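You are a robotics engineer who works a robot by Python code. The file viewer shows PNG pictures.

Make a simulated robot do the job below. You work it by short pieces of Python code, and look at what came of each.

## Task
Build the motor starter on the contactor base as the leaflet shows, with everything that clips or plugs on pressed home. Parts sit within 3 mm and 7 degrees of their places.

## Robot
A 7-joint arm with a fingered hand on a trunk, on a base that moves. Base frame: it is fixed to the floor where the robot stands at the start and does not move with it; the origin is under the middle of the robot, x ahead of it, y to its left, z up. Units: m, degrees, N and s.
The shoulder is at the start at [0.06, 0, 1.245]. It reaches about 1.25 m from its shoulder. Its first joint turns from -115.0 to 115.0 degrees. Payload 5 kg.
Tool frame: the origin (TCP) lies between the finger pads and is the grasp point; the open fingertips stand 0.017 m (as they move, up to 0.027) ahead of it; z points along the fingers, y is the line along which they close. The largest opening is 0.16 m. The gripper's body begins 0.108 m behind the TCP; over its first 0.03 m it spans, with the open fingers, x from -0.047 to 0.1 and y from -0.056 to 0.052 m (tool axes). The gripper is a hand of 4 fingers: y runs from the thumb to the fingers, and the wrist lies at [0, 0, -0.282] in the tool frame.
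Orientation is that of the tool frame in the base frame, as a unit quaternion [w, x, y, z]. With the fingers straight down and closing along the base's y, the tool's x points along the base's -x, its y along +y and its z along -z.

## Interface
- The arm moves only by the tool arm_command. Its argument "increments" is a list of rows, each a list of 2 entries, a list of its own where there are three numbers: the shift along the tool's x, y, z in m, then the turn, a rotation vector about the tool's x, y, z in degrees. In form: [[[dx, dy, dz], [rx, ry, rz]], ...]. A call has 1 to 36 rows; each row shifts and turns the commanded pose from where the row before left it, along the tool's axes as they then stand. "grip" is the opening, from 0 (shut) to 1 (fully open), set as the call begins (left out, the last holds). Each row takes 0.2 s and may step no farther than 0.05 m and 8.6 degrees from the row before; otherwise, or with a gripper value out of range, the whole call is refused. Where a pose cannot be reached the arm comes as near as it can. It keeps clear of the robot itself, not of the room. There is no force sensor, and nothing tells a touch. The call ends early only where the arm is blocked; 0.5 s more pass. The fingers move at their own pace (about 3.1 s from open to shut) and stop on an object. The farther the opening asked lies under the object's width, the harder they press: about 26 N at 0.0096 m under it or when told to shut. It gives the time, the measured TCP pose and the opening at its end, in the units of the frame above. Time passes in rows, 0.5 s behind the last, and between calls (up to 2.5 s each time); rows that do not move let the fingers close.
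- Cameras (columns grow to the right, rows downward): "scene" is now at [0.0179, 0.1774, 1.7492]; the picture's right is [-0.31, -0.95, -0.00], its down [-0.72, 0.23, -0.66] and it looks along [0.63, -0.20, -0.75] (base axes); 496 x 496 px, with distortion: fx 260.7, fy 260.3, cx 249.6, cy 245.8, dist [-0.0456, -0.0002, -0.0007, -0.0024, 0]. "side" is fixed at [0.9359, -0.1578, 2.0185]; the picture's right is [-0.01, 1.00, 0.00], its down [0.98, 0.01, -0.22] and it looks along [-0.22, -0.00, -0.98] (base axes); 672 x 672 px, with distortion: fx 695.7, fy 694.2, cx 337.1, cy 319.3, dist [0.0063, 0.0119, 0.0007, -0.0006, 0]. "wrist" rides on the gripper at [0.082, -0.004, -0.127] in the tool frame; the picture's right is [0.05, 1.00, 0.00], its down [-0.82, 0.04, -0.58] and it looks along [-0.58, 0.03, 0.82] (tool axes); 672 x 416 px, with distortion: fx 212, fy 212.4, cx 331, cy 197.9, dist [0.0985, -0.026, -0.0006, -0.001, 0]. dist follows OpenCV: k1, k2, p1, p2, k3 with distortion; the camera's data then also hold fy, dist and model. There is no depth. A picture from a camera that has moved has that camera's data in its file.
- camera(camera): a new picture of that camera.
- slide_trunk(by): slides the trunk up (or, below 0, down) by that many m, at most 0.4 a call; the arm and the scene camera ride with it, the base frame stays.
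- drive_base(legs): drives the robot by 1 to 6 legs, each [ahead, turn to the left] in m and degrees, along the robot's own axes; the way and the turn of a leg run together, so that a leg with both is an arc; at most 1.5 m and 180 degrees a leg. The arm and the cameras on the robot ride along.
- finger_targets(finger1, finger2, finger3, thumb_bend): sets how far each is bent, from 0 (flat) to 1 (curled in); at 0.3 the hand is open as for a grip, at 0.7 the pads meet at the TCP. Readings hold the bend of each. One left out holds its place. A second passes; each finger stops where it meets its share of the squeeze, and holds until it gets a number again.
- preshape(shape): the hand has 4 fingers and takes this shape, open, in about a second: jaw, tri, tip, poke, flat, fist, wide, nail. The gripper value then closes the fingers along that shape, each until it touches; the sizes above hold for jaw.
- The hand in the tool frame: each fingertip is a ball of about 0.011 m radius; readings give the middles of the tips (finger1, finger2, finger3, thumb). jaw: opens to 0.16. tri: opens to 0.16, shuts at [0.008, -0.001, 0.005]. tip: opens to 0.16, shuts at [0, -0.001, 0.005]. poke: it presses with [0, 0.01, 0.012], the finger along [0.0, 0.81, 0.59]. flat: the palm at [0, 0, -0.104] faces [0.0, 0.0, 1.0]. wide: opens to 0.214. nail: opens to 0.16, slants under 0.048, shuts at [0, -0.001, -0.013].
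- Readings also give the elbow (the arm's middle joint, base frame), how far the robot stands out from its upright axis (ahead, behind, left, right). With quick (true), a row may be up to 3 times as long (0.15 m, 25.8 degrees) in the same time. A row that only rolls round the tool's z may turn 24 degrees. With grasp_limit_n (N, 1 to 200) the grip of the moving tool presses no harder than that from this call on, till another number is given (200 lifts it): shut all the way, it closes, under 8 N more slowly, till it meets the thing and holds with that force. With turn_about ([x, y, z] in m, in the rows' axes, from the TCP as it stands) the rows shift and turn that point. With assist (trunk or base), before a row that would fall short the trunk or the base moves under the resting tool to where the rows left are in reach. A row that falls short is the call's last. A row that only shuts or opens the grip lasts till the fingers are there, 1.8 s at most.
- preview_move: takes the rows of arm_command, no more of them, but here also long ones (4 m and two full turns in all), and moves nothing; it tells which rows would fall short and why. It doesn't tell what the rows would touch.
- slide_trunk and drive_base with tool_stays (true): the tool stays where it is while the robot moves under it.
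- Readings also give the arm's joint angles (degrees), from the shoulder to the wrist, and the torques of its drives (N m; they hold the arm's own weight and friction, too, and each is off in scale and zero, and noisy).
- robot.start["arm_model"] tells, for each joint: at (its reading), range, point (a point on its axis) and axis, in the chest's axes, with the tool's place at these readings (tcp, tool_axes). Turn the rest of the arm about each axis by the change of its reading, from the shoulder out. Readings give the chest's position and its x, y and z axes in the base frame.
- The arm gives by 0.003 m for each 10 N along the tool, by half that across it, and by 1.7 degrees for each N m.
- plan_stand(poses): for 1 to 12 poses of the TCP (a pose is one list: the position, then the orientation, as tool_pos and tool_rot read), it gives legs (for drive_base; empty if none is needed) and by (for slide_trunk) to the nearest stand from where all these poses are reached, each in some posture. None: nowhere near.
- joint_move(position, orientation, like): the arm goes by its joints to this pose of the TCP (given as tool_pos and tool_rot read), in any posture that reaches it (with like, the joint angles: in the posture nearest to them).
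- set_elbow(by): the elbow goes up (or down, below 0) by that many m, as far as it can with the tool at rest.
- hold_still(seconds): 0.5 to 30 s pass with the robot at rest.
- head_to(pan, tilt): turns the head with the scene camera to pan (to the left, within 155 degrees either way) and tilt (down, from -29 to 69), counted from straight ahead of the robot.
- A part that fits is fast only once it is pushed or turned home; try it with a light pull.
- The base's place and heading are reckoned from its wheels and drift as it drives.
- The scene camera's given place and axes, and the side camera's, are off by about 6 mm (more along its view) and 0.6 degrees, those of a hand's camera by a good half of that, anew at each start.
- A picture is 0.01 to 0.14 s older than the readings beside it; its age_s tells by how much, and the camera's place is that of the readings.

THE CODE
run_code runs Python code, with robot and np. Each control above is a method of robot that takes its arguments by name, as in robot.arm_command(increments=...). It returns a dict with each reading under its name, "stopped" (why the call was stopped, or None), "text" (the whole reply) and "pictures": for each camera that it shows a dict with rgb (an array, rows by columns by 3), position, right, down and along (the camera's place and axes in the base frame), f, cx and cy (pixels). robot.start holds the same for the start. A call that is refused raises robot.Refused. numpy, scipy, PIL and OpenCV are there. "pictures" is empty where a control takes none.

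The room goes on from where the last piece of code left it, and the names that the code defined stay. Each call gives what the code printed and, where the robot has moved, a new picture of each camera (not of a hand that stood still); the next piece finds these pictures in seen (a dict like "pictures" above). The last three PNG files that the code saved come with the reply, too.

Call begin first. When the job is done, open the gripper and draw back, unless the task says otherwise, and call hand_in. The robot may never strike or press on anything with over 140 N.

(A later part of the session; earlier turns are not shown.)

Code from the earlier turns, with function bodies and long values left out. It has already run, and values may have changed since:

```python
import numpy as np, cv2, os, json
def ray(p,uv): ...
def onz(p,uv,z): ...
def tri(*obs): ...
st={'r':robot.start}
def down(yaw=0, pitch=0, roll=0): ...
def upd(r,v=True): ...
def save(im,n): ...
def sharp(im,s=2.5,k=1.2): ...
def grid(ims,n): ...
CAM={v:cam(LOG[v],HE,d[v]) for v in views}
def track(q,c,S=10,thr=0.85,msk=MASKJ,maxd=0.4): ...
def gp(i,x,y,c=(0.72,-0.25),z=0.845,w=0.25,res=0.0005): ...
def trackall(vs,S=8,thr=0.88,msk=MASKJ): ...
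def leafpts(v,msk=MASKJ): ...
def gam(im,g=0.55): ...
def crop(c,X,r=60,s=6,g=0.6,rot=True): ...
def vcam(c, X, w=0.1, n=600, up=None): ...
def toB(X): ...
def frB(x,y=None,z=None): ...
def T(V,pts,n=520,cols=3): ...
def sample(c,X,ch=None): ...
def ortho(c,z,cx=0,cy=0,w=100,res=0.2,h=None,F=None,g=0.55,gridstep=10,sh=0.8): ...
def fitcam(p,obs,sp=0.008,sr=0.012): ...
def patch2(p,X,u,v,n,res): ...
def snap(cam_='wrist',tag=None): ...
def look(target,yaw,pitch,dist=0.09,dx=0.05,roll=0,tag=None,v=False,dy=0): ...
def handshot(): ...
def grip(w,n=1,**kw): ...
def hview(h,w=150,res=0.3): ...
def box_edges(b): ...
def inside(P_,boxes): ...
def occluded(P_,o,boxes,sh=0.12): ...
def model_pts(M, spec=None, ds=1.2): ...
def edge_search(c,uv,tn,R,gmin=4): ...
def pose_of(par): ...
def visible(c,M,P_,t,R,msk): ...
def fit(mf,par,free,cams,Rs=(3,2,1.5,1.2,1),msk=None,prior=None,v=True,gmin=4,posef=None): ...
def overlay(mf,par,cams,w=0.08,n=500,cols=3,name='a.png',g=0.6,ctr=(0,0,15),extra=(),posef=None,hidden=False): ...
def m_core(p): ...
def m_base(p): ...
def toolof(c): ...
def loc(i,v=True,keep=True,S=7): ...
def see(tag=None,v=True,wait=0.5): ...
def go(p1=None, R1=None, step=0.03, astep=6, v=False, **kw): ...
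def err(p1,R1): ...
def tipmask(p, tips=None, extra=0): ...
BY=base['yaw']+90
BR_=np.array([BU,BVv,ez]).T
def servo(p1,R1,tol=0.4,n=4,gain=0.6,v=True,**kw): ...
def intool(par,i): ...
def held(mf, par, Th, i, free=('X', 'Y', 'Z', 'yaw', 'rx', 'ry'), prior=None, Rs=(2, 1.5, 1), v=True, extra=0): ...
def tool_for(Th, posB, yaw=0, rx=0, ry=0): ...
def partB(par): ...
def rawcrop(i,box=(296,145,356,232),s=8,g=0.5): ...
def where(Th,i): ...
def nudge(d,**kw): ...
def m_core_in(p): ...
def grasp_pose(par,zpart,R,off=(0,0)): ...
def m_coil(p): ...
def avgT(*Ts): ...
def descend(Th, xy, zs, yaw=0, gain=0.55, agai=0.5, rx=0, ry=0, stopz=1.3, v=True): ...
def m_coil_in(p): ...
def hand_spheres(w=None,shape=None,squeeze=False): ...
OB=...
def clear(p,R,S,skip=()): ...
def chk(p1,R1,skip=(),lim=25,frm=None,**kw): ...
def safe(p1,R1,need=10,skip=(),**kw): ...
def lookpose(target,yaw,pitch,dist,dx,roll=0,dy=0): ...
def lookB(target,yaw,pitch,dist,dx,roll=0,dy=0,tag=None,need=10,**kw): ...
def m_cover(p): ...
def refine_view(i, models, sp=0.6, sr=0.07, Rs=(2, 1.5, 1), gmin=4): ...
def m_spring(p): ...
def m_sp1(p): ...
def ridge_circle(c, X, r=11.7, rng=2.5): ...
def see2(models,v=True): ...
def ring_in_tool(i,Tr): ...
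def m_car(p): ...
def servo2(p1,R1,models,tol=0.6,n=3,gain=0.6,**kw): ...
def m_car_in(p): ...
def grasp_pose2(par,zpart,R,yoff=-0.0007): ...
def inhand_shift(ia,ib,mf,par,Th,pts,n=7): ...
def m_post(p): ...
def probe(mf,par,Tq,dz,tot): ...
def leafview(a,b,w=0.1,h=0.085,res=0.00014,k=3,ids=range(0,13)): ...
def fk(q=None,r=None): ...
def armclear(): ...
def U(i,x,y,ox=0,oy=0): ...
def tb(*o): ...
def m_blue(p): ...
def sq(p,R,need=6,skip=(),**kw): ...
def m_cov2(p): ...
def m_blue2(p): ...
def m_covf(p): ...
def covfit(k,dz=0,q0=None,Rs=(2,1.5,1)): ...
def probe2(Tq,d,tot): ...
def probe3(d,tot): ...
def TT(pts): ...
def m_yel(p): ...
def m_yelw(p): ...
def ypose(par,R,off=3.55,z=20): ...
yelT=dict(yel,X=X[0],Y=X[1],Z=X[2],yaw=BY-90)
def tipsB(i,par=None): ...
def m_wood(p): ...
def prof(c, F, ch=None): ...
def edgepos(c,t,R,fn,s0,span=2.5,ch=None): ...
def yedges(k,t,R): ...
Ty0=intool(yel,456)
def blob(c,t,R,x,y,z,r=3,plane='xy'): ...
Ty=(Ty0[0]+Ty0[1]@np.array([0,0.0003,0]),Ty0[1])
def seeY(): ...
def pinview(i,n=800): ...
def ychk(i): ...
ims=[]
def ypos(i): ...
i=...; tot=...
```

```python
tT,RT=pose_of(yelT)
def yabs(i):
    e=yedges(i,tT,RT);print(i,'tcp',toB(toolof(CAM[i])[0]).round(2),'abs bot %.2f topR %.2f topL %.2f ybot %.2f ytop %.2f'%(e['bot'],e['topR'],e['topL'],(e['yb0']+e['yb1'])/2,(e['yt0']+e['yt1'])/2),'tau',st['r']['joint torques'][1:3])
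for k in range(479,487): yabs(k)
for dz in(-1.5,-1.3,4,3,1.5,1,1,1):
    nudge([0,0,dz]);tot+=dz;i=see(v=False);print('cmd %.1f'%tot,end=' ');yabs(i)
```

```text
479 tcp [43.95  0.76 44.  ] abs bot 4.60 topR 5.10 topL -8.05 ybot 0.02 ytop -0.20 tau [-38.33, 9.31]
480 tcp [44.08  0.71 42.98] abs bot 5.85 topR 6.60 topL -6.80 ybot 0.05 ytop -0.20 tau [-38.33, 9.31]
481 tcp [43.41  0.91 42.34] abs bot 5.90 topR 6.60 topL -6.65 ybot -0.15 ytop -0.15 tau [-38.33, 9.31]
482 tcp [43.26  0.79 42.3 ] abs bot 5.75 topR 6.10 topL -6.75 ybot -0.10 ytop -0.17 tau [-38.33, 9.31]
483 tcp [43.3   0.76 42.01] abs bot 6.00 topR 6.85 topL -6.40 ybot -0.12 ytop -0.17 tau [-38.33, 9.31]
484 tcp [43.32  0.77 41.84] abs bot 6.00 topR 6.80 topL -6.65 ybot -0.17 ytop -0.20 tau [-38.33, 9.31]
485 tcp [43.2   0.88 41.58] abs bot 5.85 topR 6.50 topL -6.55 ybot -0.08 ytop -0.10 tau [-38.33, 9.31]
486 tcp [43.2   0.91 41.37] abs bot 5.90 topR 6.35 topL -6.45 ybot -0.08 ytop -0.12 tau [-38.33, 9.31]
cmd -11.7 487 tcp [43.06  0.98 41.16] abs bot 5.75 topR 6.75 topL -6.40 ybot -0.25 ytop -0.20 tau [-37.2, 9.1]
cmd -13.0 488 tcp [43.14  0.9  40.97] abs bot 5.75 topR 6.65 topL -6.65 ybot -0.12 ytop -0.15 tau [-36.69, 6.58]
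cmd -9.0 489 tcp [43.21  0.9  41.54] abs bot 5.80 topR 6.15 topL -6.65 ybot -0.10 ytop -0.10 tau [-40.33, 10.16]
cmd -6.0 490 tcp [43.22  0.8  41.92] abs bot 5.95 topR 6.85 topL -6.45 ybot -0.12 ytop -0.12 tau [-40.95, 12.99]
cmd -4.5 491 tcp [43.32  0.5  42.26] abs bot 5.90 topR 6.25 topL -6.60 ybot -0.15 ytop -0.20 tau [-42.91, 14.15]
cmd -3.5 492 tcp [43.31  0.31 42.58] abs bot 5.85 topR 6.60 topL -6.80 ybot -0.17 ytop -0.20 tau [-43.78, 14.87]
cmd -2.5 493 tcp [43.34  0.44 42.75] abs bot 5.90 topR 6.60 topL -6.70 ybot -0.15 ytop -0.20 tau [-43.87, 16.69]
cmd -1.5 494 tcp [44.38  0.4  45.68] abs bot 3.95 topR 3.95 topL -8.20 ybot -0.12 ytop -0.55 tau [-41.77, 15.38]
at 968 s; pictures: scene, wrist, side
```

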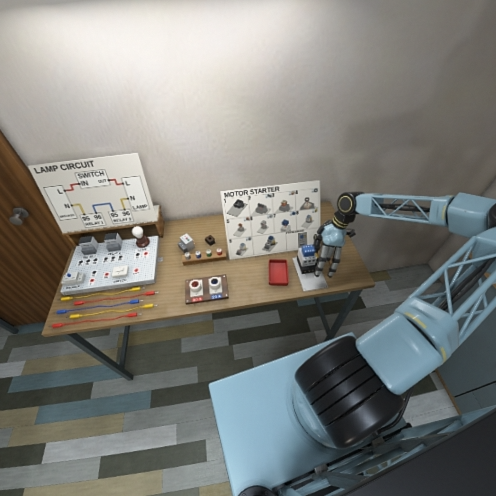

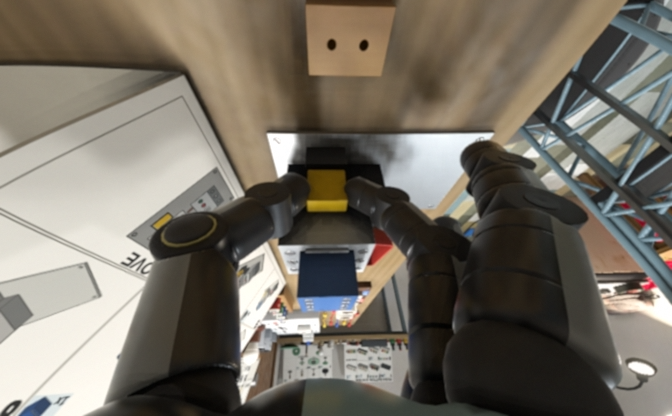

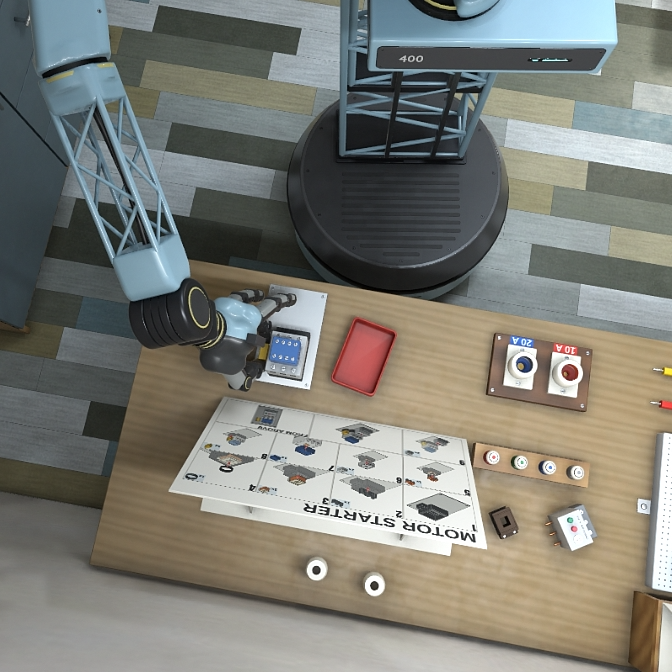

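```python
i,b=descend(Ty,(38.6,0.2),[25,30,39],yaw=0.1,gain=0.5,agai=0,stopz=5);ypos(i);ia=i
i,b=descend(Ty,(38.6,0.2),[33],yaw=0.1,gain=0.5,agai=0,stopz=5);ypos(i)
save(grid([pinview(ia),pinview(i)],2),'a.png')
```

```text
pic 495 aim z 25  held part in B [38.91  0.19 24.53] yaw,rx,ry [ 0.14 -0.03  0.12]
pic 496 aim z 30  held part in B [38.51 -0.23 29.97] yaw,rx,ry [ 0.12 -0.03  0.1 ]
pic 497 aim z 39  held part in B [39.21  0.09 38.16] yaw,rx,ry [ 0.13 -0.03  0.1 ]
497 rigid [39.21  0.09 38.16] d_bot -0.65 d_topR -0.22 d_topL -0.33 dy -0.37 tau [-41.22, 15.18, -3.47] w 0.0231
pic 498 aim z 33  held part in B [38.17  1.23 33.95] yaw,rx,ry [ 0.13 -0.04  0.1 ]
498 rigid [38.17  1.23 33.95] d_bot -0.65 d_topR -0.22 d_topL -0.33 dy -0.40 tau [-41.99, 15.22, -3.59] w 0.0231
at 973 s; pictures: scene, wrist, side, a.png
```

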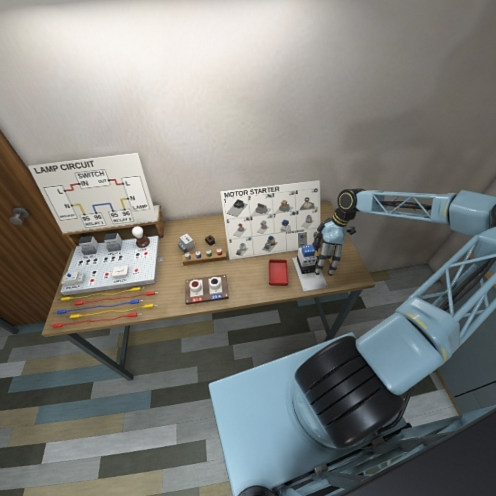

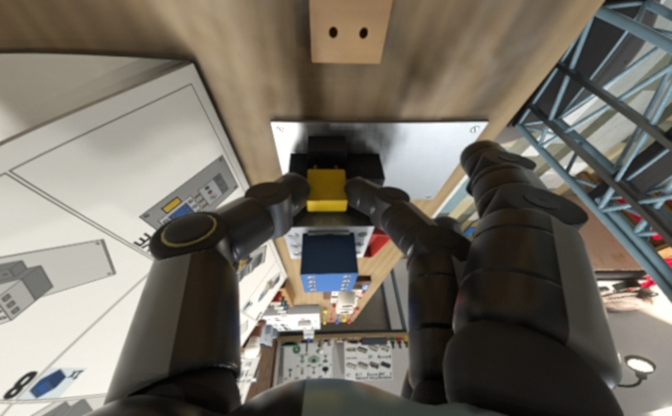

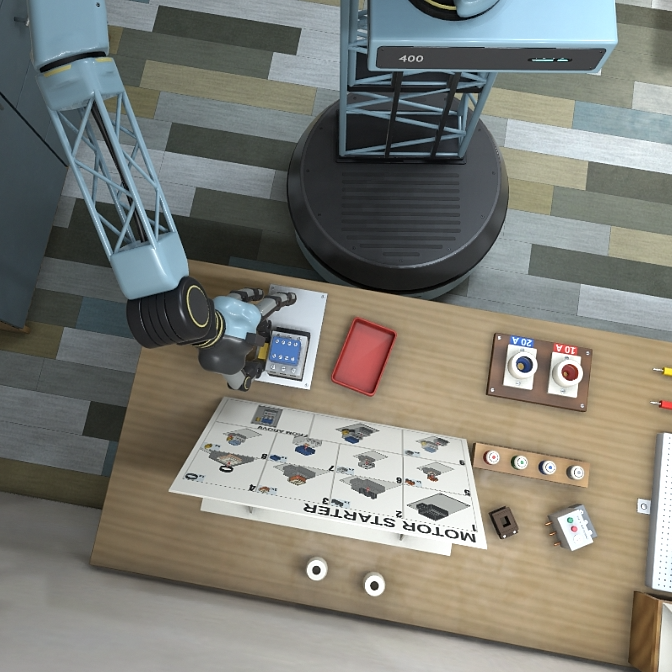

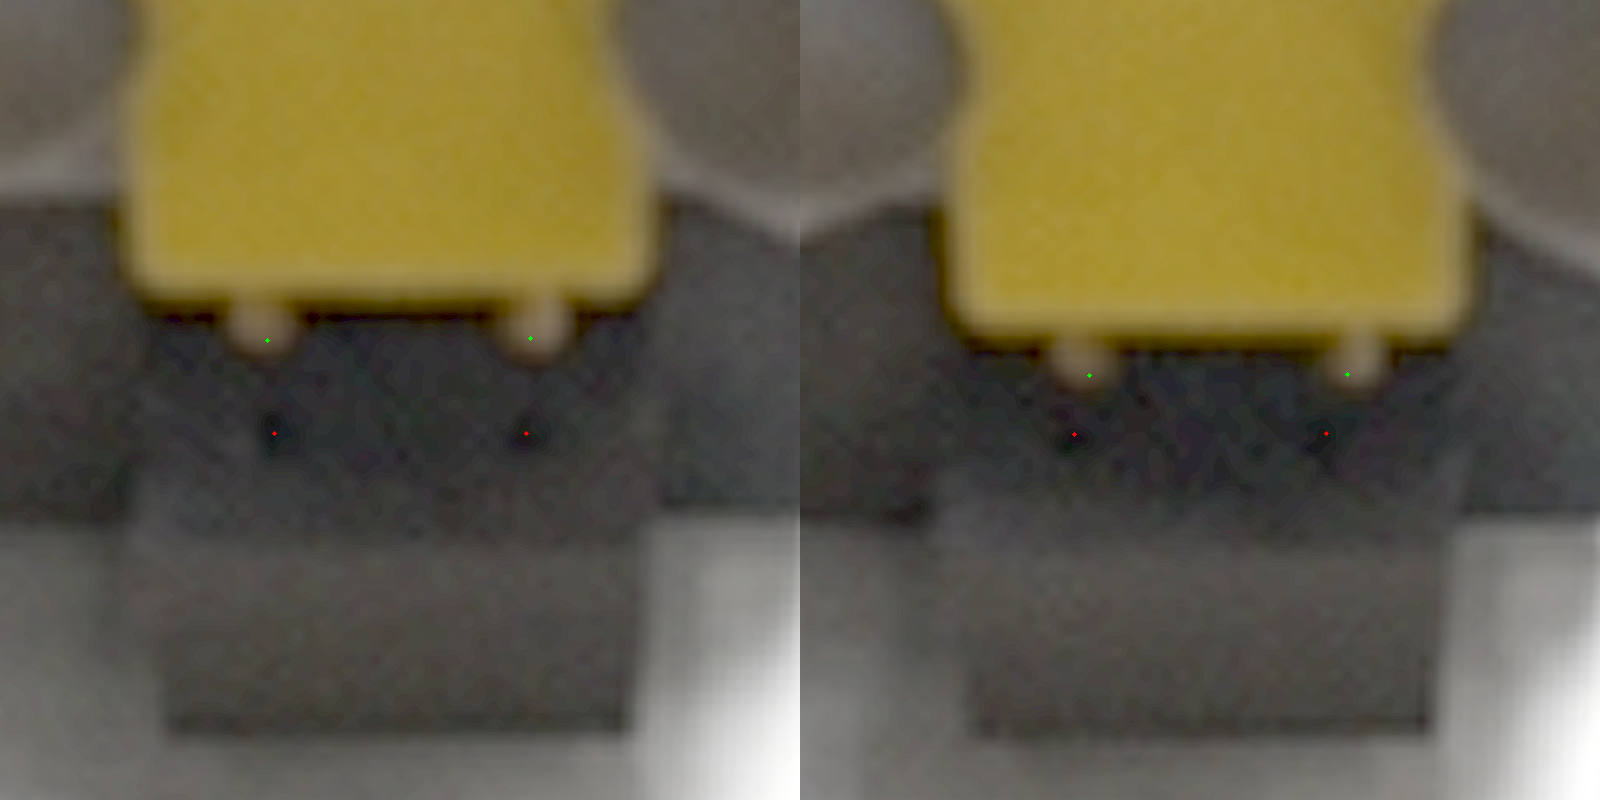

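```python
for z in(31,29.3,28,26.5,25,23.5,22,20.5,19,17.8):
    i,b=descend(Ty,(38.2,0.1),[z],yaw=0.1,gain=0.45,agai=0,stopz=1.6);_,e=ypos(i)
    if b[2]-z>1.6 or e['bot']<4.7: break
```

```text
pic 499 aim z 31  held part in B [38.34  1.32 30.77] yaw,rx,ry [ 0.13 -0.03  0.09]
499 rigid [38.34  1.32 30.77] d_bot -0.60 d_topR -0.17 d_topL -0.38 dy -0.39 tau [-41.0, 15.35, -3.27] w 0.0231
pic 500 aim z 29.3  held part in B [38.27 -0.07 28.89] yaw,rx,ry [ 0.13 -0.05  0.11]
500 rigid [38.27 -0.07 28.89] d_bot -0.60 d_topR -0.17 d_topL -0.38 dy -0.42 tau [-41.96, 15.69, -2.65] w 0.0231
pic 501 aim z 28  held part in B [38.29 -0.04 28.9 ] yaw,rx,ry [ 0.14 -0.05  0.1 ]
501 rigid [38.29 -0.04 28.9 ] d_bot -0.60 d_topR -0.22 d_topL -0.43 dy -0.42 tau [-42.12, 15.47, -2.74] w 0.0231
pic 502 aim z 26.5  held part in B [38.37  0.07 25.65] yaw,rx,ry [ 0.13 -0.03  0.11]
502 rigid [38.37  0.07 25.65] d_bot -0.85 d_topR -0.07 d_topL -0.48 dy -0.45 tau [-41.99, 16.37, -3.29] w 0.0231
pic 503 aim z 25  held part in B [38.37  0.07 25.65] yaw,rx,ry [ 0.13 -0.03  0.11]
503 rigid [38.37  0.07 25.65] d_bot -0.80 d_topR -0.02 d_topL -0.43 dy -0.42 tau [-41.33, 14.93, -2.72] w 0.0231
pic 504 aim z 23.5  held part in B [38.07  0.27 22.77] yaw,rx,ry [ 0.13 -0.04  0.08]
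504 rigid [38.07  0.27 22.77] d_bot -0.70 d_topR -0.17 d_topL -0.38 dy -0.42 tau [-41.6, 15.11, -3.09] w 0.0231
pic 505 aim z 22  held part in B [38.05 -0.38 22.62] yaw,rx,ry [ 0.14 -0.03  0.07]
505 rigid [38.05 -0.38 22.62] d_bot -0.75 d_topR -0.12 d_topL -0.38 dy -0.39 tau [-41.59, 14.79, -2.36] w 0.0231
pic 506 aim z 20.5  held part in B [38.15 -0.32 20.33] yaw,rx,ry [ 0.13 -0.03  0.04]
506 rigid [38.15 -0.32 20.33] d_bot -0.80 d_topR -0.07 d_topL -0.43 dy -0.42 tau [-43.0, 15.13, -3.15] w 0.0231
pic 507 aim z 19  held part in B [38.26 -0.2  19.02] yaw,rx,ry [ 0.12 -0.01  0.06]
507 rigid [38.26 -0.2  19.02] d_bot -0.95 d_topR 0.03 d_topL -0.53 dy -0.39 tau [-42.17, 14.14, -2.7] w 0.0231
pic 508 aim z 17.8  held part in B [38.18  0.1  17.49] yaw,rx,ry [ 0.17 -0.02  0.06]
508 rigid [38.18  0.1  17.49] d_bot -0.85 d_topR -0.22 d_topL -0.58 dy -0.39 tau [-41.37, 15.41, -2.84] w 0.0231
at 983 s; pictures: scene, wrist, side
```

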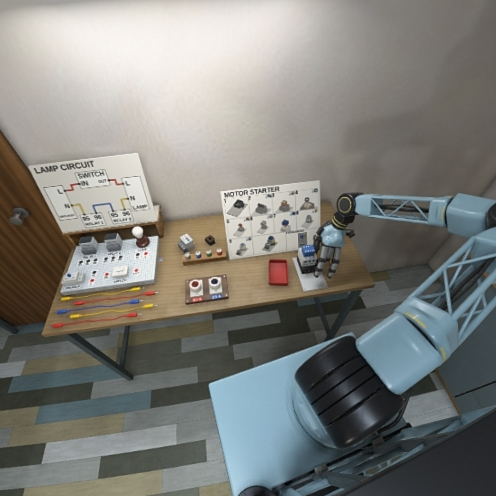

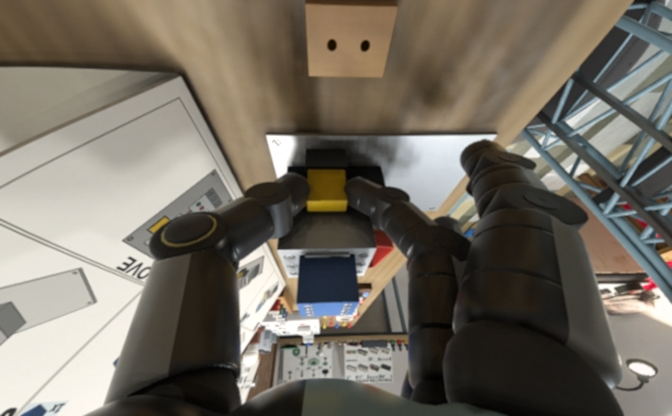

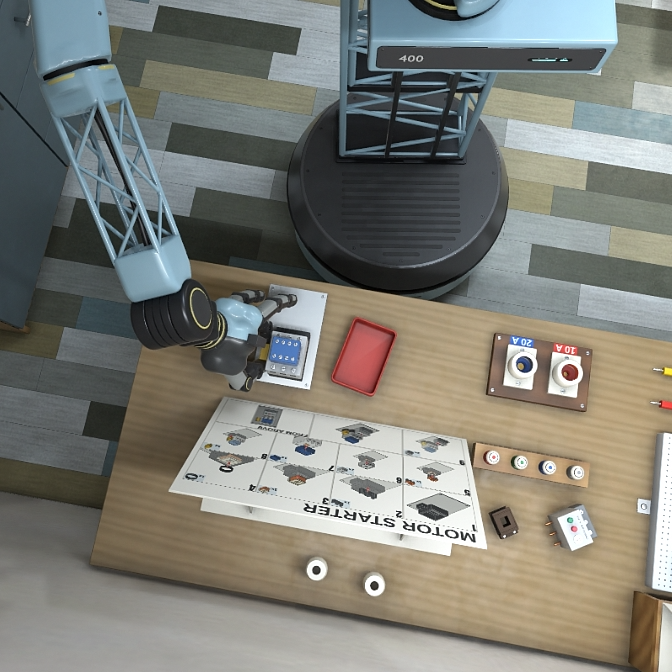

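```python
tot=0
for dz in(-1.5,-1.5,-1.5,-2,-2,4,3,1.5,0.8,0.8):
    nudge([0,0,dz]);tot+=dz;i=see(v=False);print('cmd %.1f'%tot,end=' ');yabs(i)
```

```text
cmd -1.5 509 tcp [43.26  0.62 42.18] abs bot 5.75 topR 6.20 topL -6.55 ybot -0.02 ytop -0.15 tau [-40.92, 13.08]
cmd -3.0 510 tcp [43.18  0.73 41.97] abs bot 5.95 topR 6.70 topL -6.45 ybot -0.02 ytop -0.12 tau [-40.18, 12.72]
cmd -4.5 511 tcp [43.2   0.79 41.76] abs bot 6.00 topR 6.80 topL -6.60 ybot -0.12 ytop -0.12 tau [-40.11, 11.29]
cmd -6.5 512 tcp [43.13  0.86 41.37] abs bot 5.80 topR 6.25 topL -6.55 ybot -0.17 ytop -0.17 tau [-37.91, 9.77]
cmd -8.5 513 tcp [43.08  1.07 40.9 ] abs bot 5.70 topR 6.45 topL -6.80 ybot -0.30 ytop -0.20 tau [-36.33, 7.14]
cmd -4.5 514 tcp [43.02  1.06 41.42] abs bot 5.85 topR 6.20 topL -6.60 ybot -0.10 ytop -0.10 tau [-39.3, 11.68]
cmd -1.5 515 tcp [42.93  0.95 41.97] abs bot 5.75 topR 6.40 topL -6.75 ybot -0.15 ytop -0.10 tau [-40.55, 14.08]
cmd 0.0 516 tcp [43.23  0.81 42.33] abs bot 5.95 topR 6.55 topL -6.65 ybot -0.15 ytop -0.18 tau [-42.53, 16.66]
cmd 0.8 517 tcp [42.97  0.93 42.36] abs bot 5.65 topR 6.20 topL -6.90 ybot 0.00 ytop -0.08 tau [-42.4, 17.23]
cmd 1.6 518 tcp [42.88  0.96 42.6 ] abs bot 5.60 topR 6.30 topL -7.00 ybot -0.02 ytop -0.03 tau [-43.56, 18.07]
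at 993 s; pictures: scene, wrist, side
```

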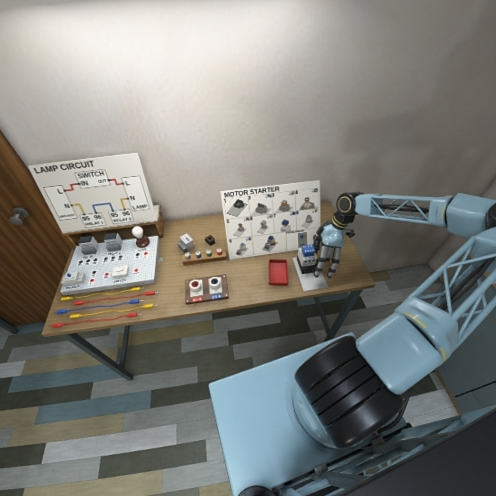

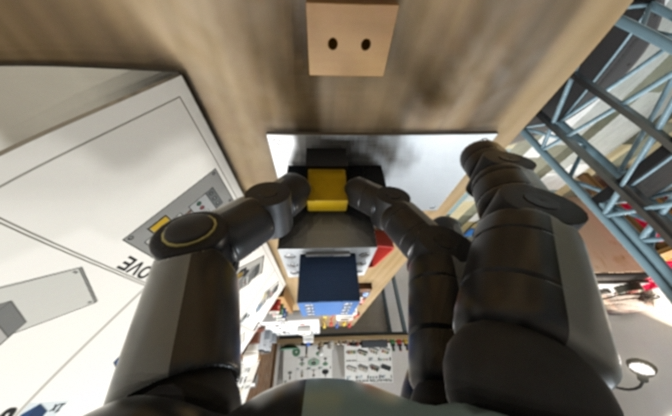

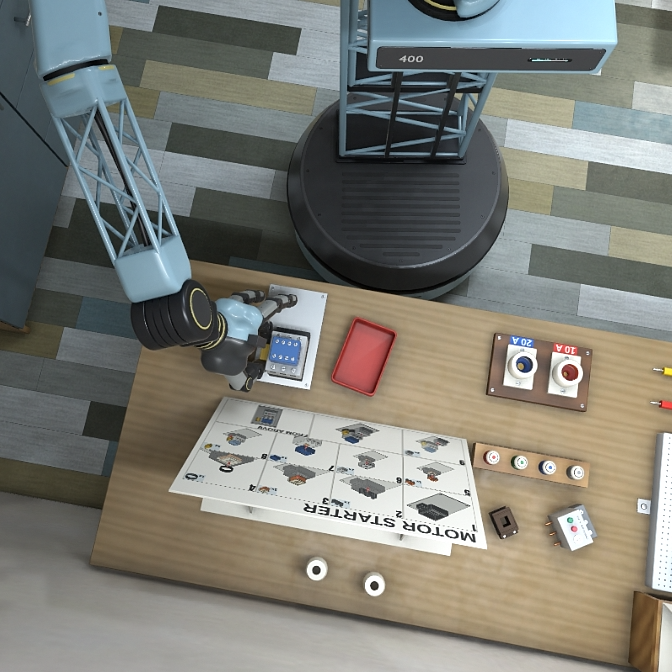

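```python
nudge([0.6,-0.3,-2.4]);grip(0.031,3);grip(0.04,2);i=see(v=False);yabs(i)
nudge([25,0,4],step=0.005);i=see(v=False);yabs(i);IYF=[i]
OB['yellow']=((38.4,0,33.5),(6.2,14,15.2),0)
safe(st['est'][0]+BR_@np.array([15,0,45])/1000,st['est'][1]);i=see(v=False);IYF.append(i)
safe(frB(95,-10,110),down(BY+55,10),astep=4);i=see(v=False);IYF.append(i)
yelF=fit(m_yel,yelT,['X','Y','Z','yaw','rx','ry'],[tipmask(k) for k in IYF],Rs=(2,1.5,1));partB(yelF)
overlay(m_yel,yelT,[CAM[k] for k in IYF],w=0.08,n=550,ctr=(0,0,10),g=0.6);
```

```text
w 0.0306 [[0.0295, 0.1213, -0.0114], [0.0001, 0.0255, 0.0064], [-0.0293, 0.1211, -0.0119], [-0.0002, -0.0288, 0.004]] None
w 0.0396 [[0.0294, 0.1249, -0.0152], [-0.0001, 0.0309, 0.0067], [-0.0302, 0.1252, -0.0146], [-0.0006, -0.033, 0.0038]] None
519 tcp [44.08  0.74 41.49] abs bot 5.50 topR 6.00 topL -6.90 ybot -0.20 ytop -0.17 tau [-41.47, 15.47]
520 tcp [69.24  1.29 44.91] abs bot 5.65 topR 6.60 topL -7.35 ybot -0.12 ytop -0.08 tau [-42.55, 15.45]
X=753.84(0.16) Y=-280.69(0.18) Z=846.20(0.16) yaw=-98.94(0.63) rx=-1.19(0.35) ry=1.38(0.35)
  res [(123, 0.32), (125, 0.28), (106, 0.24)]
  part in B [39.11 -0.77 19.6 ] yaw,rx,ry [ 0.16 -1.19  1.38]
at 1002 s; pictures: scene, wrist, side, a.png
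```

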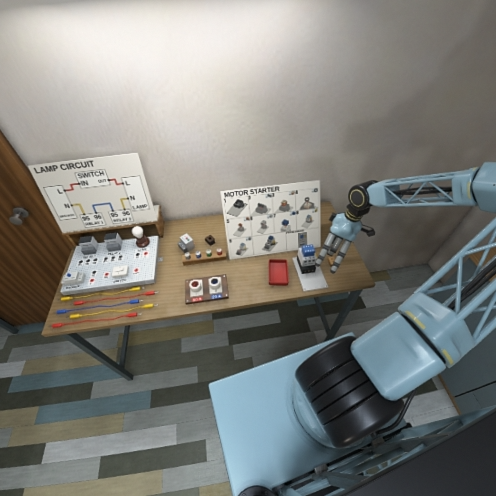

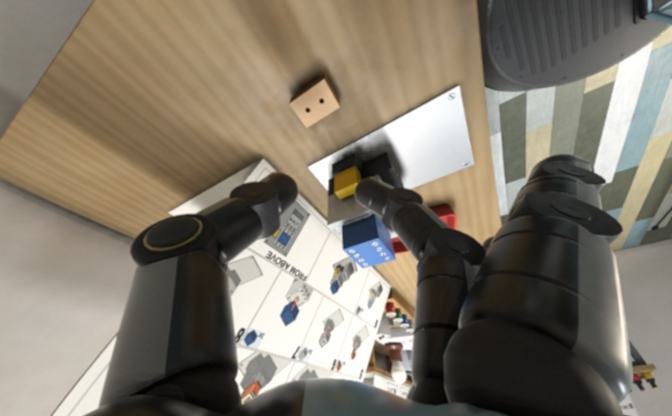

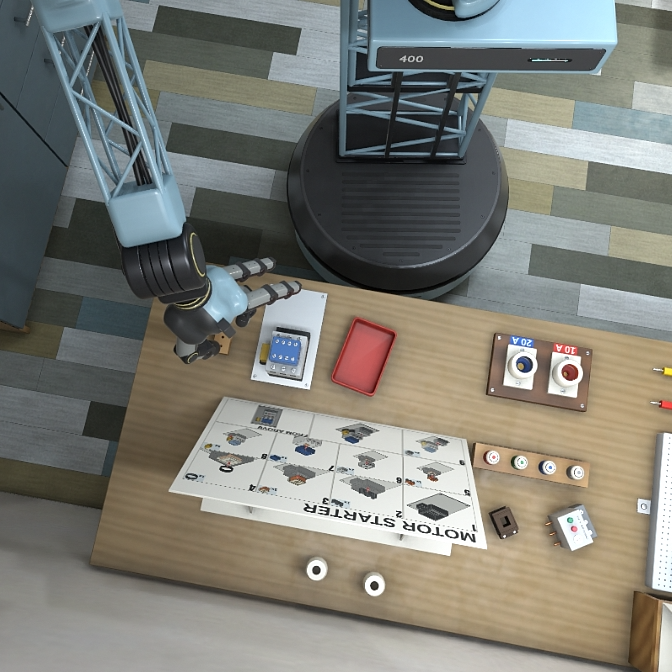

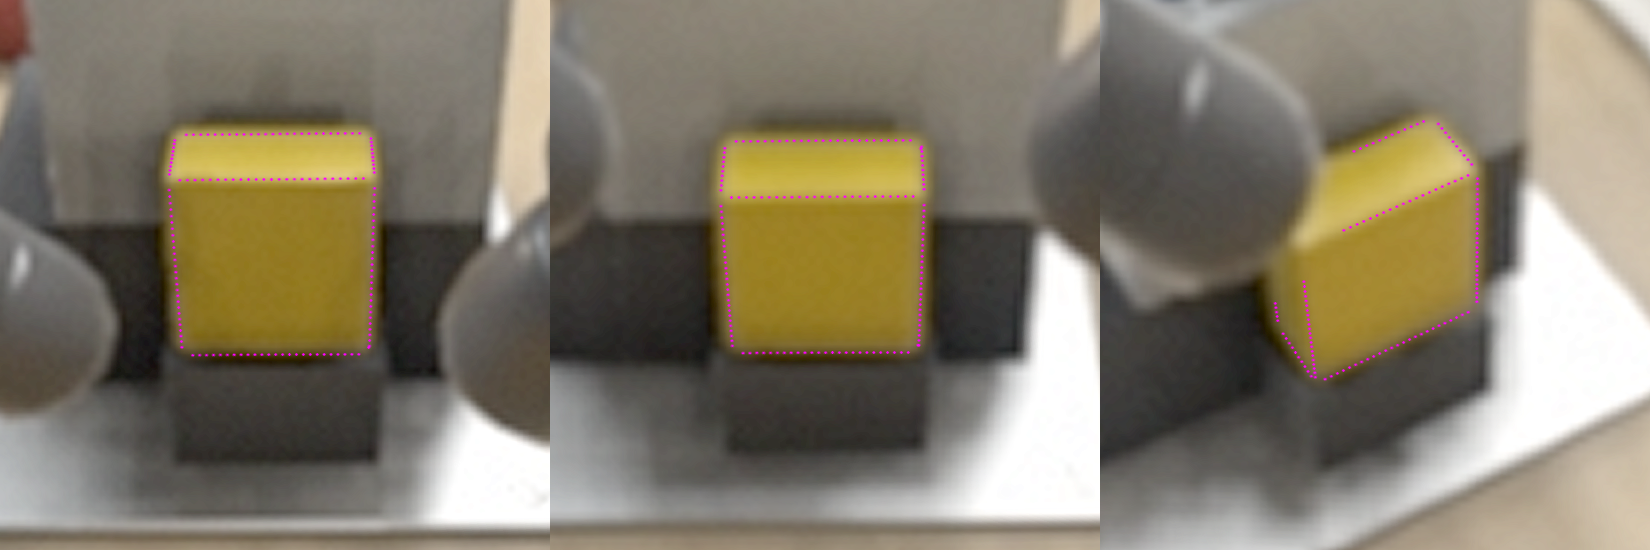

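```python
safe(frB(60,-70,200),down(BY+10,5));grip(0.085,5)
r=upd(robot.set_elbow(by=0.2),False);print(r['joint angles'],r['elbow']);st['est']=None;i=see()
safe(frB(-100,-40,260),down(BY-20,0));safe(frB(-350,0,250),down(BY-50,0));print(st['r']['joint angles'],st['r']['elbow'])
print(chk(frB(-490,150,190),down(BY-62,0)))
safe(frB(-490,150,190),down(BY-62,0));i=see();VR=[i];print(st['r']['joint angles'],st['r']['elbow'])
```

```text
w 0.0844 [[0.0294, 0.1249, -0.0152], [-0.0001, 0.0529, 0.0068], [-0.0302, 0.1252, -0.0146], [-0.0001, -0.054, 0.0034]] None
[55.1, 25.9, 23.8, 125.1, -15.4, 27.8, -110.9] [0.3932, -0.1971, 1.6747]
pic 523 n 58 / 59 med 0.11 d [ 0.9  0.7 -0.3] sd [0.14 0.16 0.2 ] tcp B [ 59.67 -69.86 198.59]
[1.4, 26.1, 13.8, 112.8, -8.9, 42.5, -13.2] [0.4892, 0.0057, 1.6725]
{}
pic 524 n 16 / 17 med 0.25 d [-0.  -0.6 -0.3] sd [0.23 0.28 0.23] tcp B [-489.27  149.46  189.4 ]
[-10.3, 47.6, 9.1, 81.0, -8.8, 52.2, 3.0] [0.6211, 0.0803, 1.5474]
at 1015 s; pictures: scene, wrist, side
```

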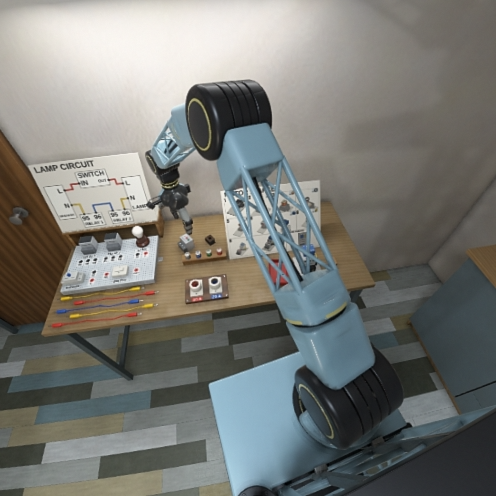

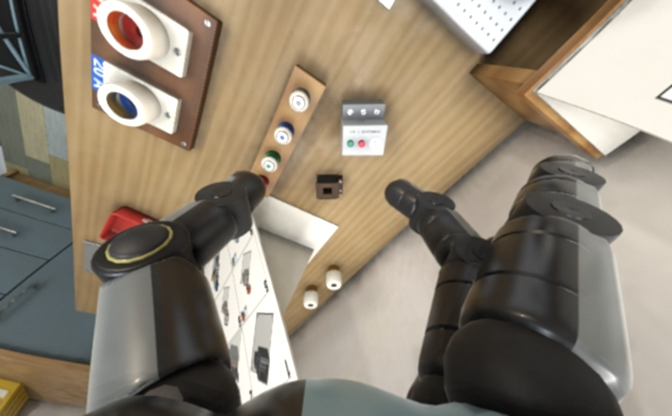

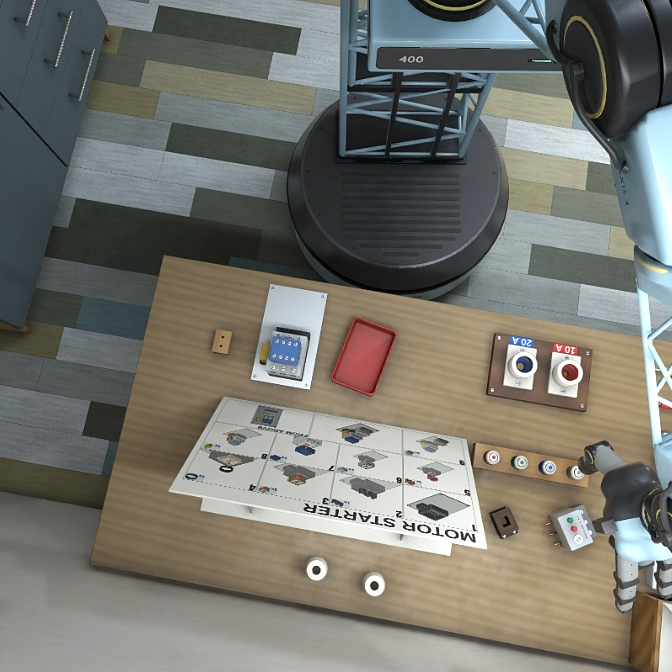

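```python
safe(frB(-455,165,170),down(BY-30,0));i=see();VR.append(i)
sd=robot.camera(camera='side')['pictures']['side']
ims=[cv2.resize(gam(CAM[k]['rgb'],0.8),None,fx=2,fy=2,interpolation=cv2.INTER_CUBIC) for k in VR]
save(grid(ims,1),'a.png')
```

```text
pic 525 n 25 / 26 med 0.13 d [-0.9 -1.   0.2] sd [0.17 0.12 0.22] tcp B [-453.94  165.43  170.04]
at 1018 s; pictures: scene, wrist, side, a.png
```

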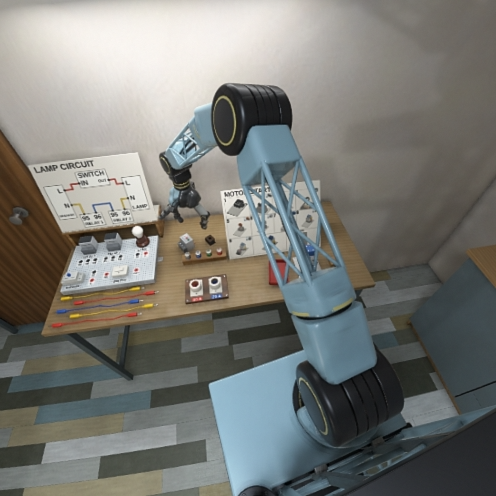

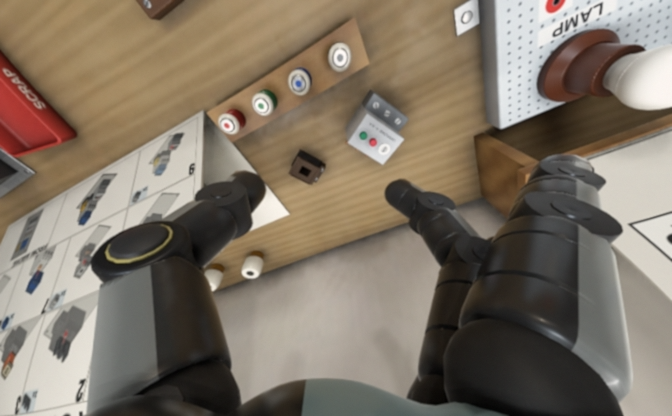

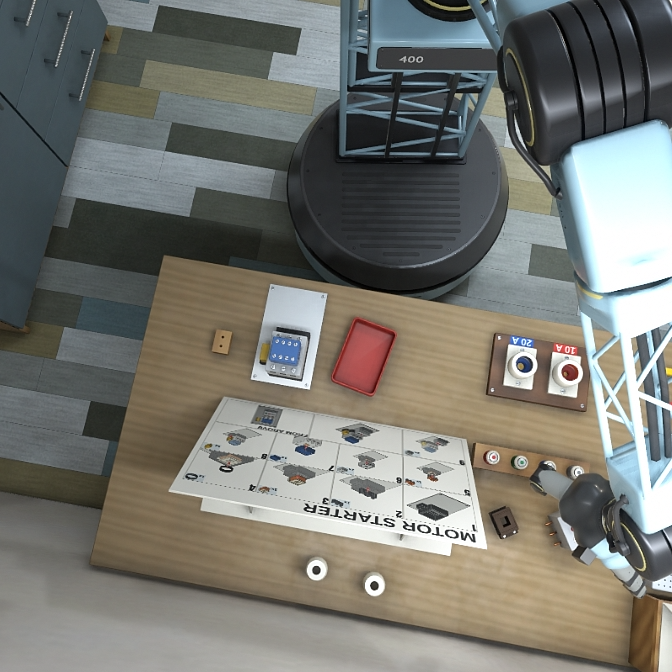

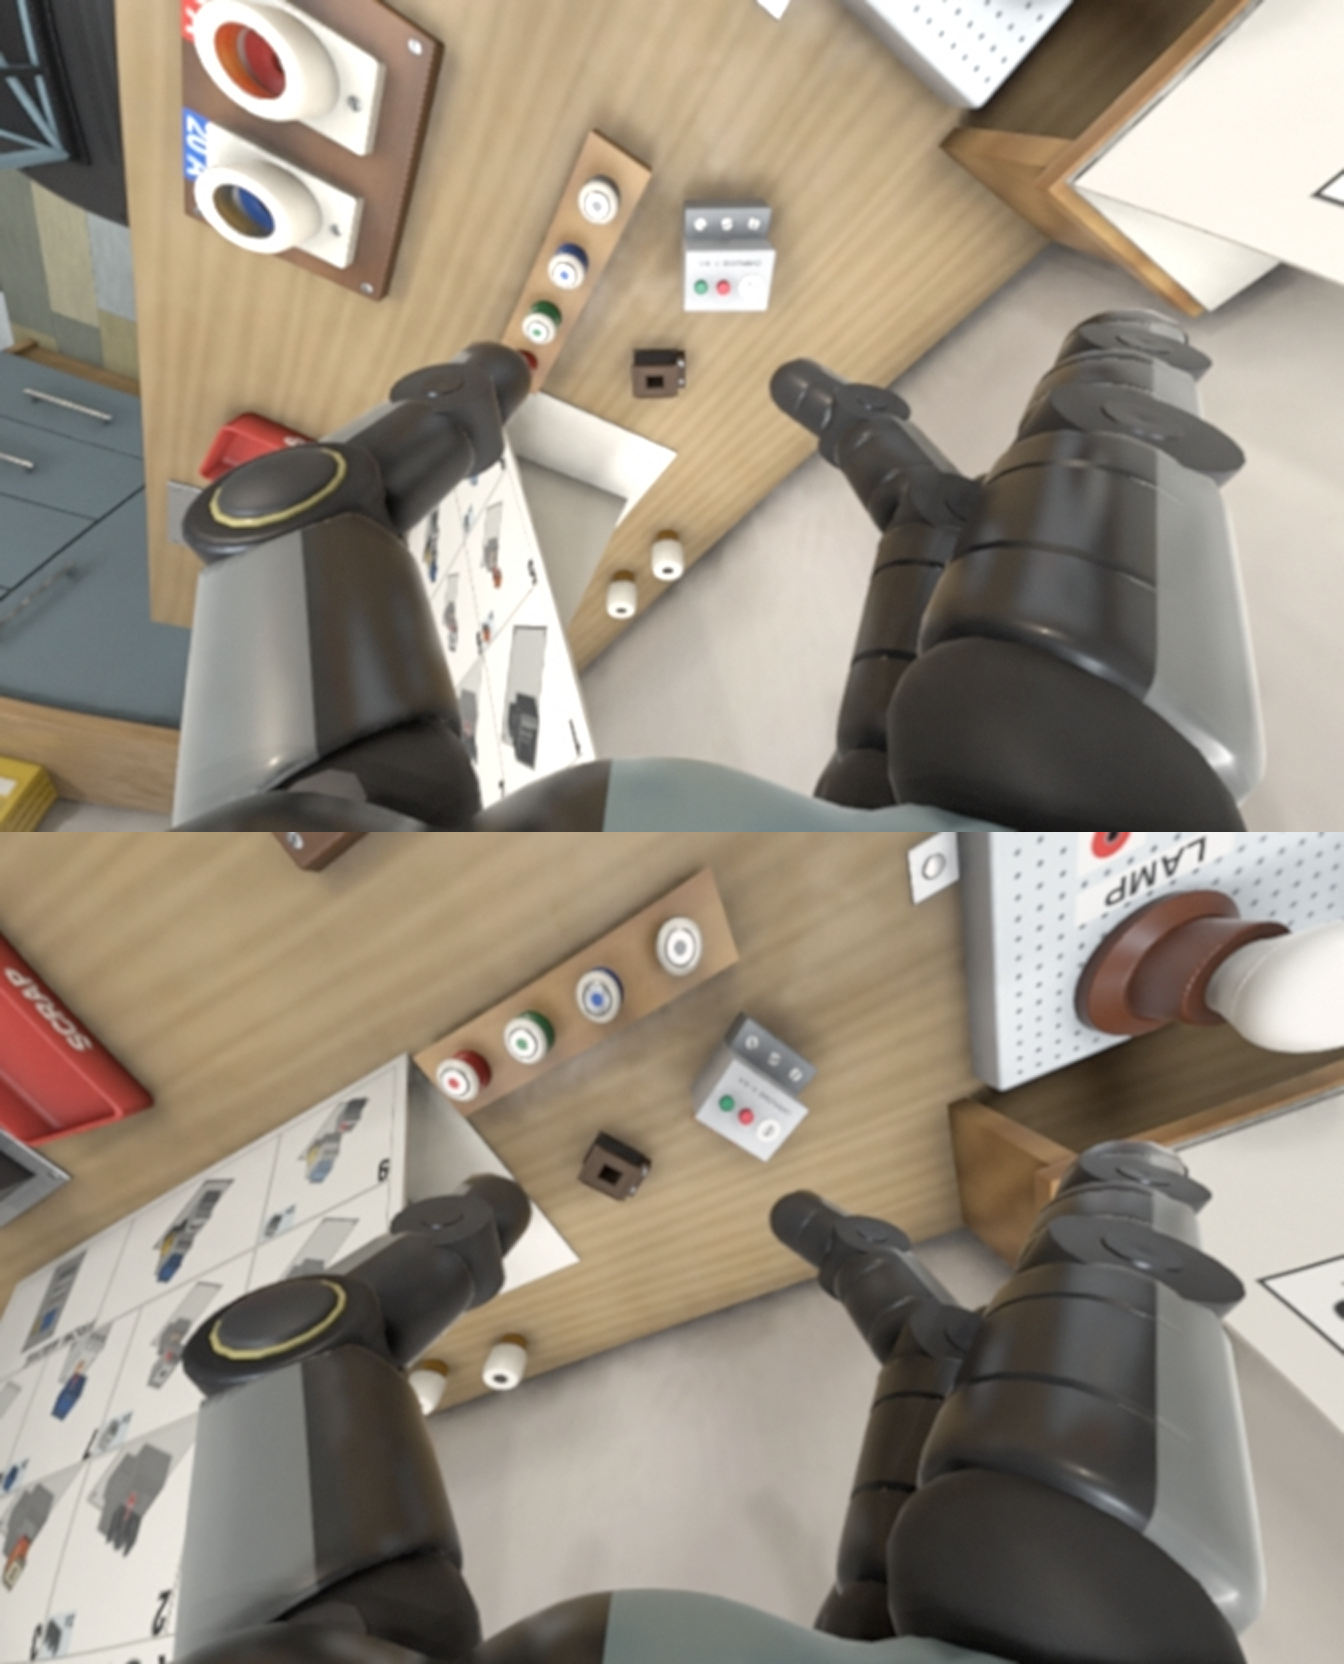

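```python
def T2(a,b):
    X,e=tri((CAM[VR[0]],(np.array(a)+.5)/2-.5),(CAM[VR[1]],(np.array(b)-[0,832]+.5)/2-.5));print(toB(X).round(1),np.abs(e).max());return toB(X)
print('shelf foot, top');T2((943,147),(949,1104));T2((1043,187),(1037,1198))
print('board corner');T2((980,108),(1002,1088))
print('rack');T2((595,131),(710,869));T2((651,172),(740,958));print('fuse tops');T2((597,205),(679,947));T2((567,274),(597,998));T2((537,331),(522,1044))
print('relay top corners');r1=T2((685,310),(696,1120));r2=T2((767,310),(766,1160));r3=T2((773,250),(808,1110));r4=T2((685,251),(728,1068))
print('step');T2((684,208),(742,1016));T2((770,208),(815,1070));print('buttons');T2((701,287),(727,1103));T2((724,288),(746,1116));T2((751,288),(768,1131))
print('burnt');T2((655,382),(612,1173))
c=CAM[VR[1]];o=toB(c['position']);d=ray(c,np.array([1300/2,(990-832)/2]))@BR_;print('bulb ray',[(o+d*(z-o[2])/d[2]).round() for z in(90,110,130,150)]);print('lamp foot',toB(onz(c,np.array([1150/2,(960-832)/2]),0.8266+0.035)).round())
```

```text
shelf foot, top
[-624.6  277.5   -5.8] 0.8
[-613.9  280.7   95.7] 5.4
board corner
[-639.9  263.6   23.5] 0.8
rack
[-524.7   87.8   14.7] 0.5
[-524.8  125.9   22.1] 0.3
fuse tops
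[-497.9  106.    46.3] 0.0
[-451.7  106.5   44.4] 0.6
[-405.3  105.8   46.2] 0.4
relay top corners
[-471.7  183.3   50.2] 0.7
[-499.4  228.6   49.2] 0.5
[-530.9  207.1   51.8] 0.5
[-499.9  166.9   38.1] 2.3
step
[-517.3  154.3   11.6] 0.3
[-545.9  200.4   19.7] 0.2
buttons
[-491.4  181.7   54.1] 0.0
[-498.2  194.2   53.6] 0.4
[-506.5  209.2   52.6] 0.3
burnt
[-402.2  200.1   30.1] 0.5
bulb ray [array([-708.,  233.,   90.]), array([-687.,  219.,  110.]), array([-666.,  205.,  130.]), array([-645.,  192.,  150.])]
lamp foot [-698.  221.   35.]
at 1018 s; pictures: none, as the robot has not moved
```

```python
OB['shelf']=((-760,335,200),(150,62,206),0);OB['lampb']=((-840,140,15),(203,126,22),0);OB['lamp']=((-698,221,80),(38,38,80),0)
OB['rack']=((-430,107,6),(97,20,12),0)
for k,x in enumerate((-498,-452,-405,-359)): OB['f%d'%k]=((x,106,24),(14,14,24),0)
OB['burnt']=((-401,200,12),(21,24,19),30);OB['relay']=((-506,193,25),(27.5,37,30),-59)
for args in [((-497,197,25),25,10,75,30),((-502,195,25),-15,10,75,35),((-505,193,25),-60,10,65,35),((-505,195,25),-95,5,70,35)]:
    p_,R_=lookpose(*args);c=chk(p_,R_);print(toB(p_).round(),c)
    if c and min(v[0] for v in c.values())<12: print('skip');continue
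    safe(p_,R_,need=12);i=see();VR.append(i)
ims=[np.ascontiguousarray(sharp(gam(vcam(CAM[k],frB(-502,195,25),0.12,700)['rgb'],0.9),4,0.8)) for k in VR[2:]]
save(grid(ims,2),'a.png');print(VR)
```

```text
[-504.  212.  104.] {'lamp': (20, 3)}
pic 526 n 0 / 0 med 0.00 d [0. 0. 0.] sd [0.6 0.6 0.6] tcp B [-503.84  213.38  103.09]
[-496.  216.  105.] {'shelf': (-11, 3), 'lamp': (19, 3)}
skip
[-485.  205.   95.] {'shelf': (-6, 3), 'lamp': (20, 3)}
skip
[-476.  192.   98.] {'shelf': (-3, 3), 'lamp': (20, 3)}
skip
[524, 525, 526]
at 1020 s; pictures: scene, wrist, side, a.png
```

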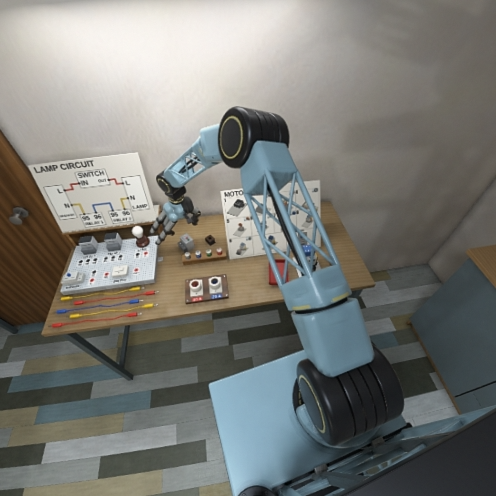

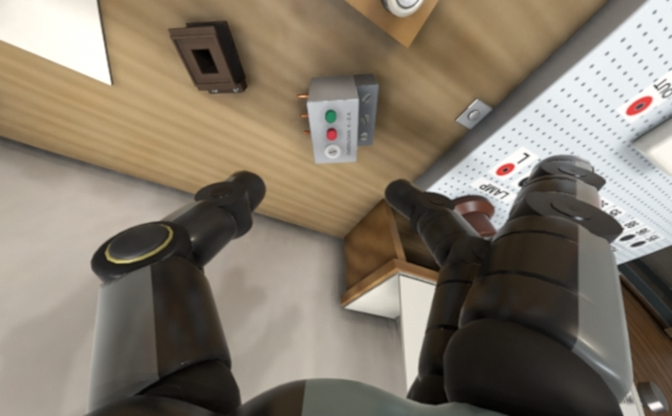

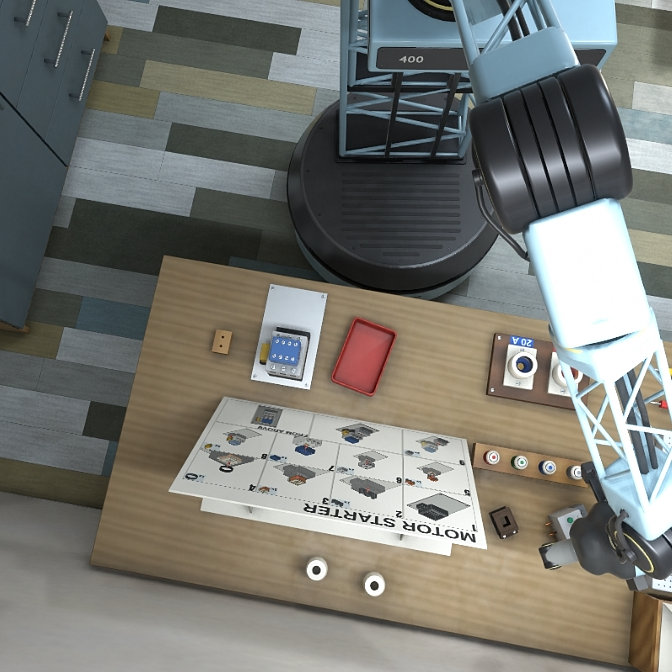

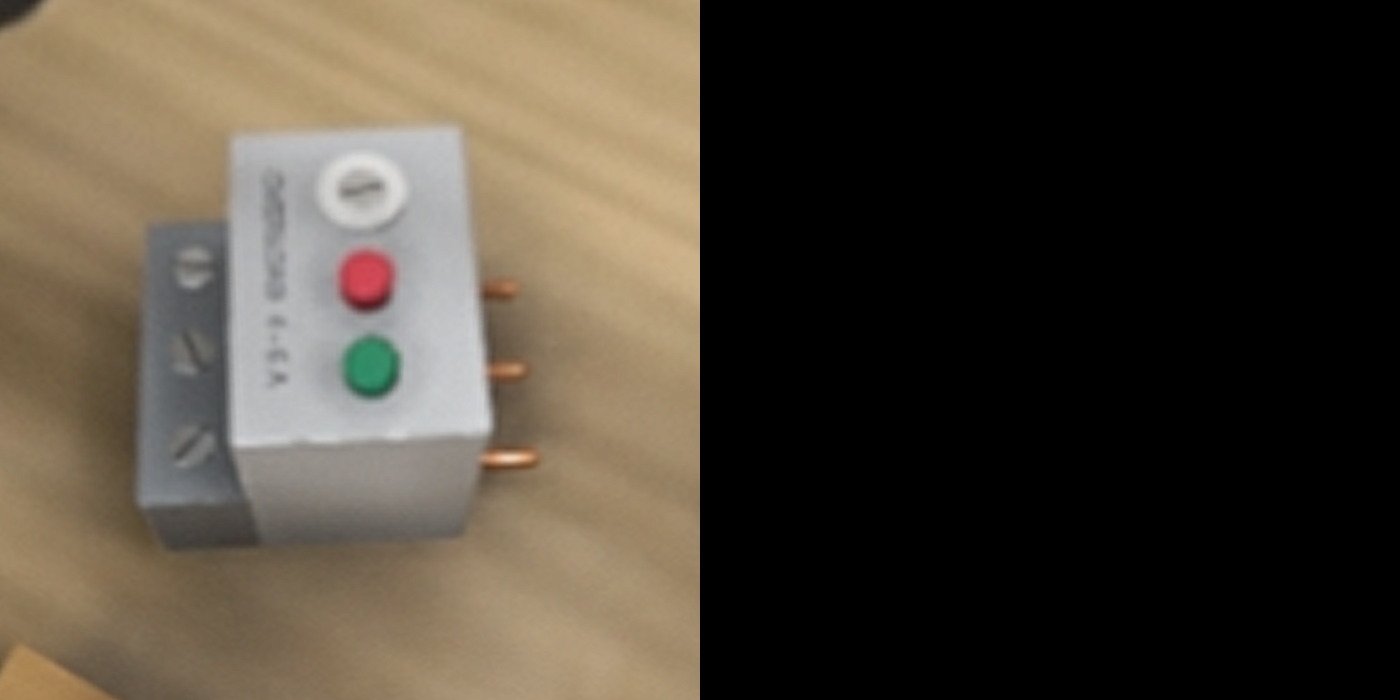

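```python
p_,R_=lookpose((-497,197,25),65,8,80,35);print(toB(p_).round(),chk(p_,R_));safe(p_,R_,need=12);i=see();VR.append(i);print(st['r']['joint angles'])
safe(frB(-455,175,150),down(BY+20,5),need=12);safe(frB(-455,175,150),down(BY-60,5),need=12)
for args in [((-505,195,25),-95,5,70,35),((-505,193,25),-58,8,65,30)]:
    p_,R_=lookpose(*args);c=chk(p_,R_);print(toB(p_).round(),c)
    if c and min(v[0] for v in c.values())<12: print('skip');continue
    safe(p_,R_,need=12);i=see();VR.append(i)
ims=[np.ascontiguousarray(sharp(gam(vcam(CAM[k],frB(-502,195,25),0.12,700)['rgb'],0.9),4,0.8)) for k in VR[2:]]
save(grid(ims,2),'a.png');print(VR)
```

```text
[-518.  207.  109.] {'lamp': (20, 3)}
pic 527 n 0 / 0 med 0.00 d [0. 0. 0.] sd [0.6 0.6 0.6] tcp B [-519.63  205.11  109.73]
[7.2, 62.8, 39.1, 74.6, -39.3, 49.3, -108.5]
[-476.  192.   98.] {}
pic 528 n 0 / 0 med 0.00 d [0. 0. 0.] sd [0.6 0.6 0.6] tcp B [-475.78  192.29   97.31]
[-487.  204.   94.] {'shelf': (18, 3)}
pic 529 n 0 / 0 med 0.00 d [0. 0. 0.] sd [0.6 0.6 0.6] tcp B [-488.51  203.55   93.41]
[524, 525, 526, 527, 528, 529]
at 1033 s; pictures: scene, wrist, side, a.png
```

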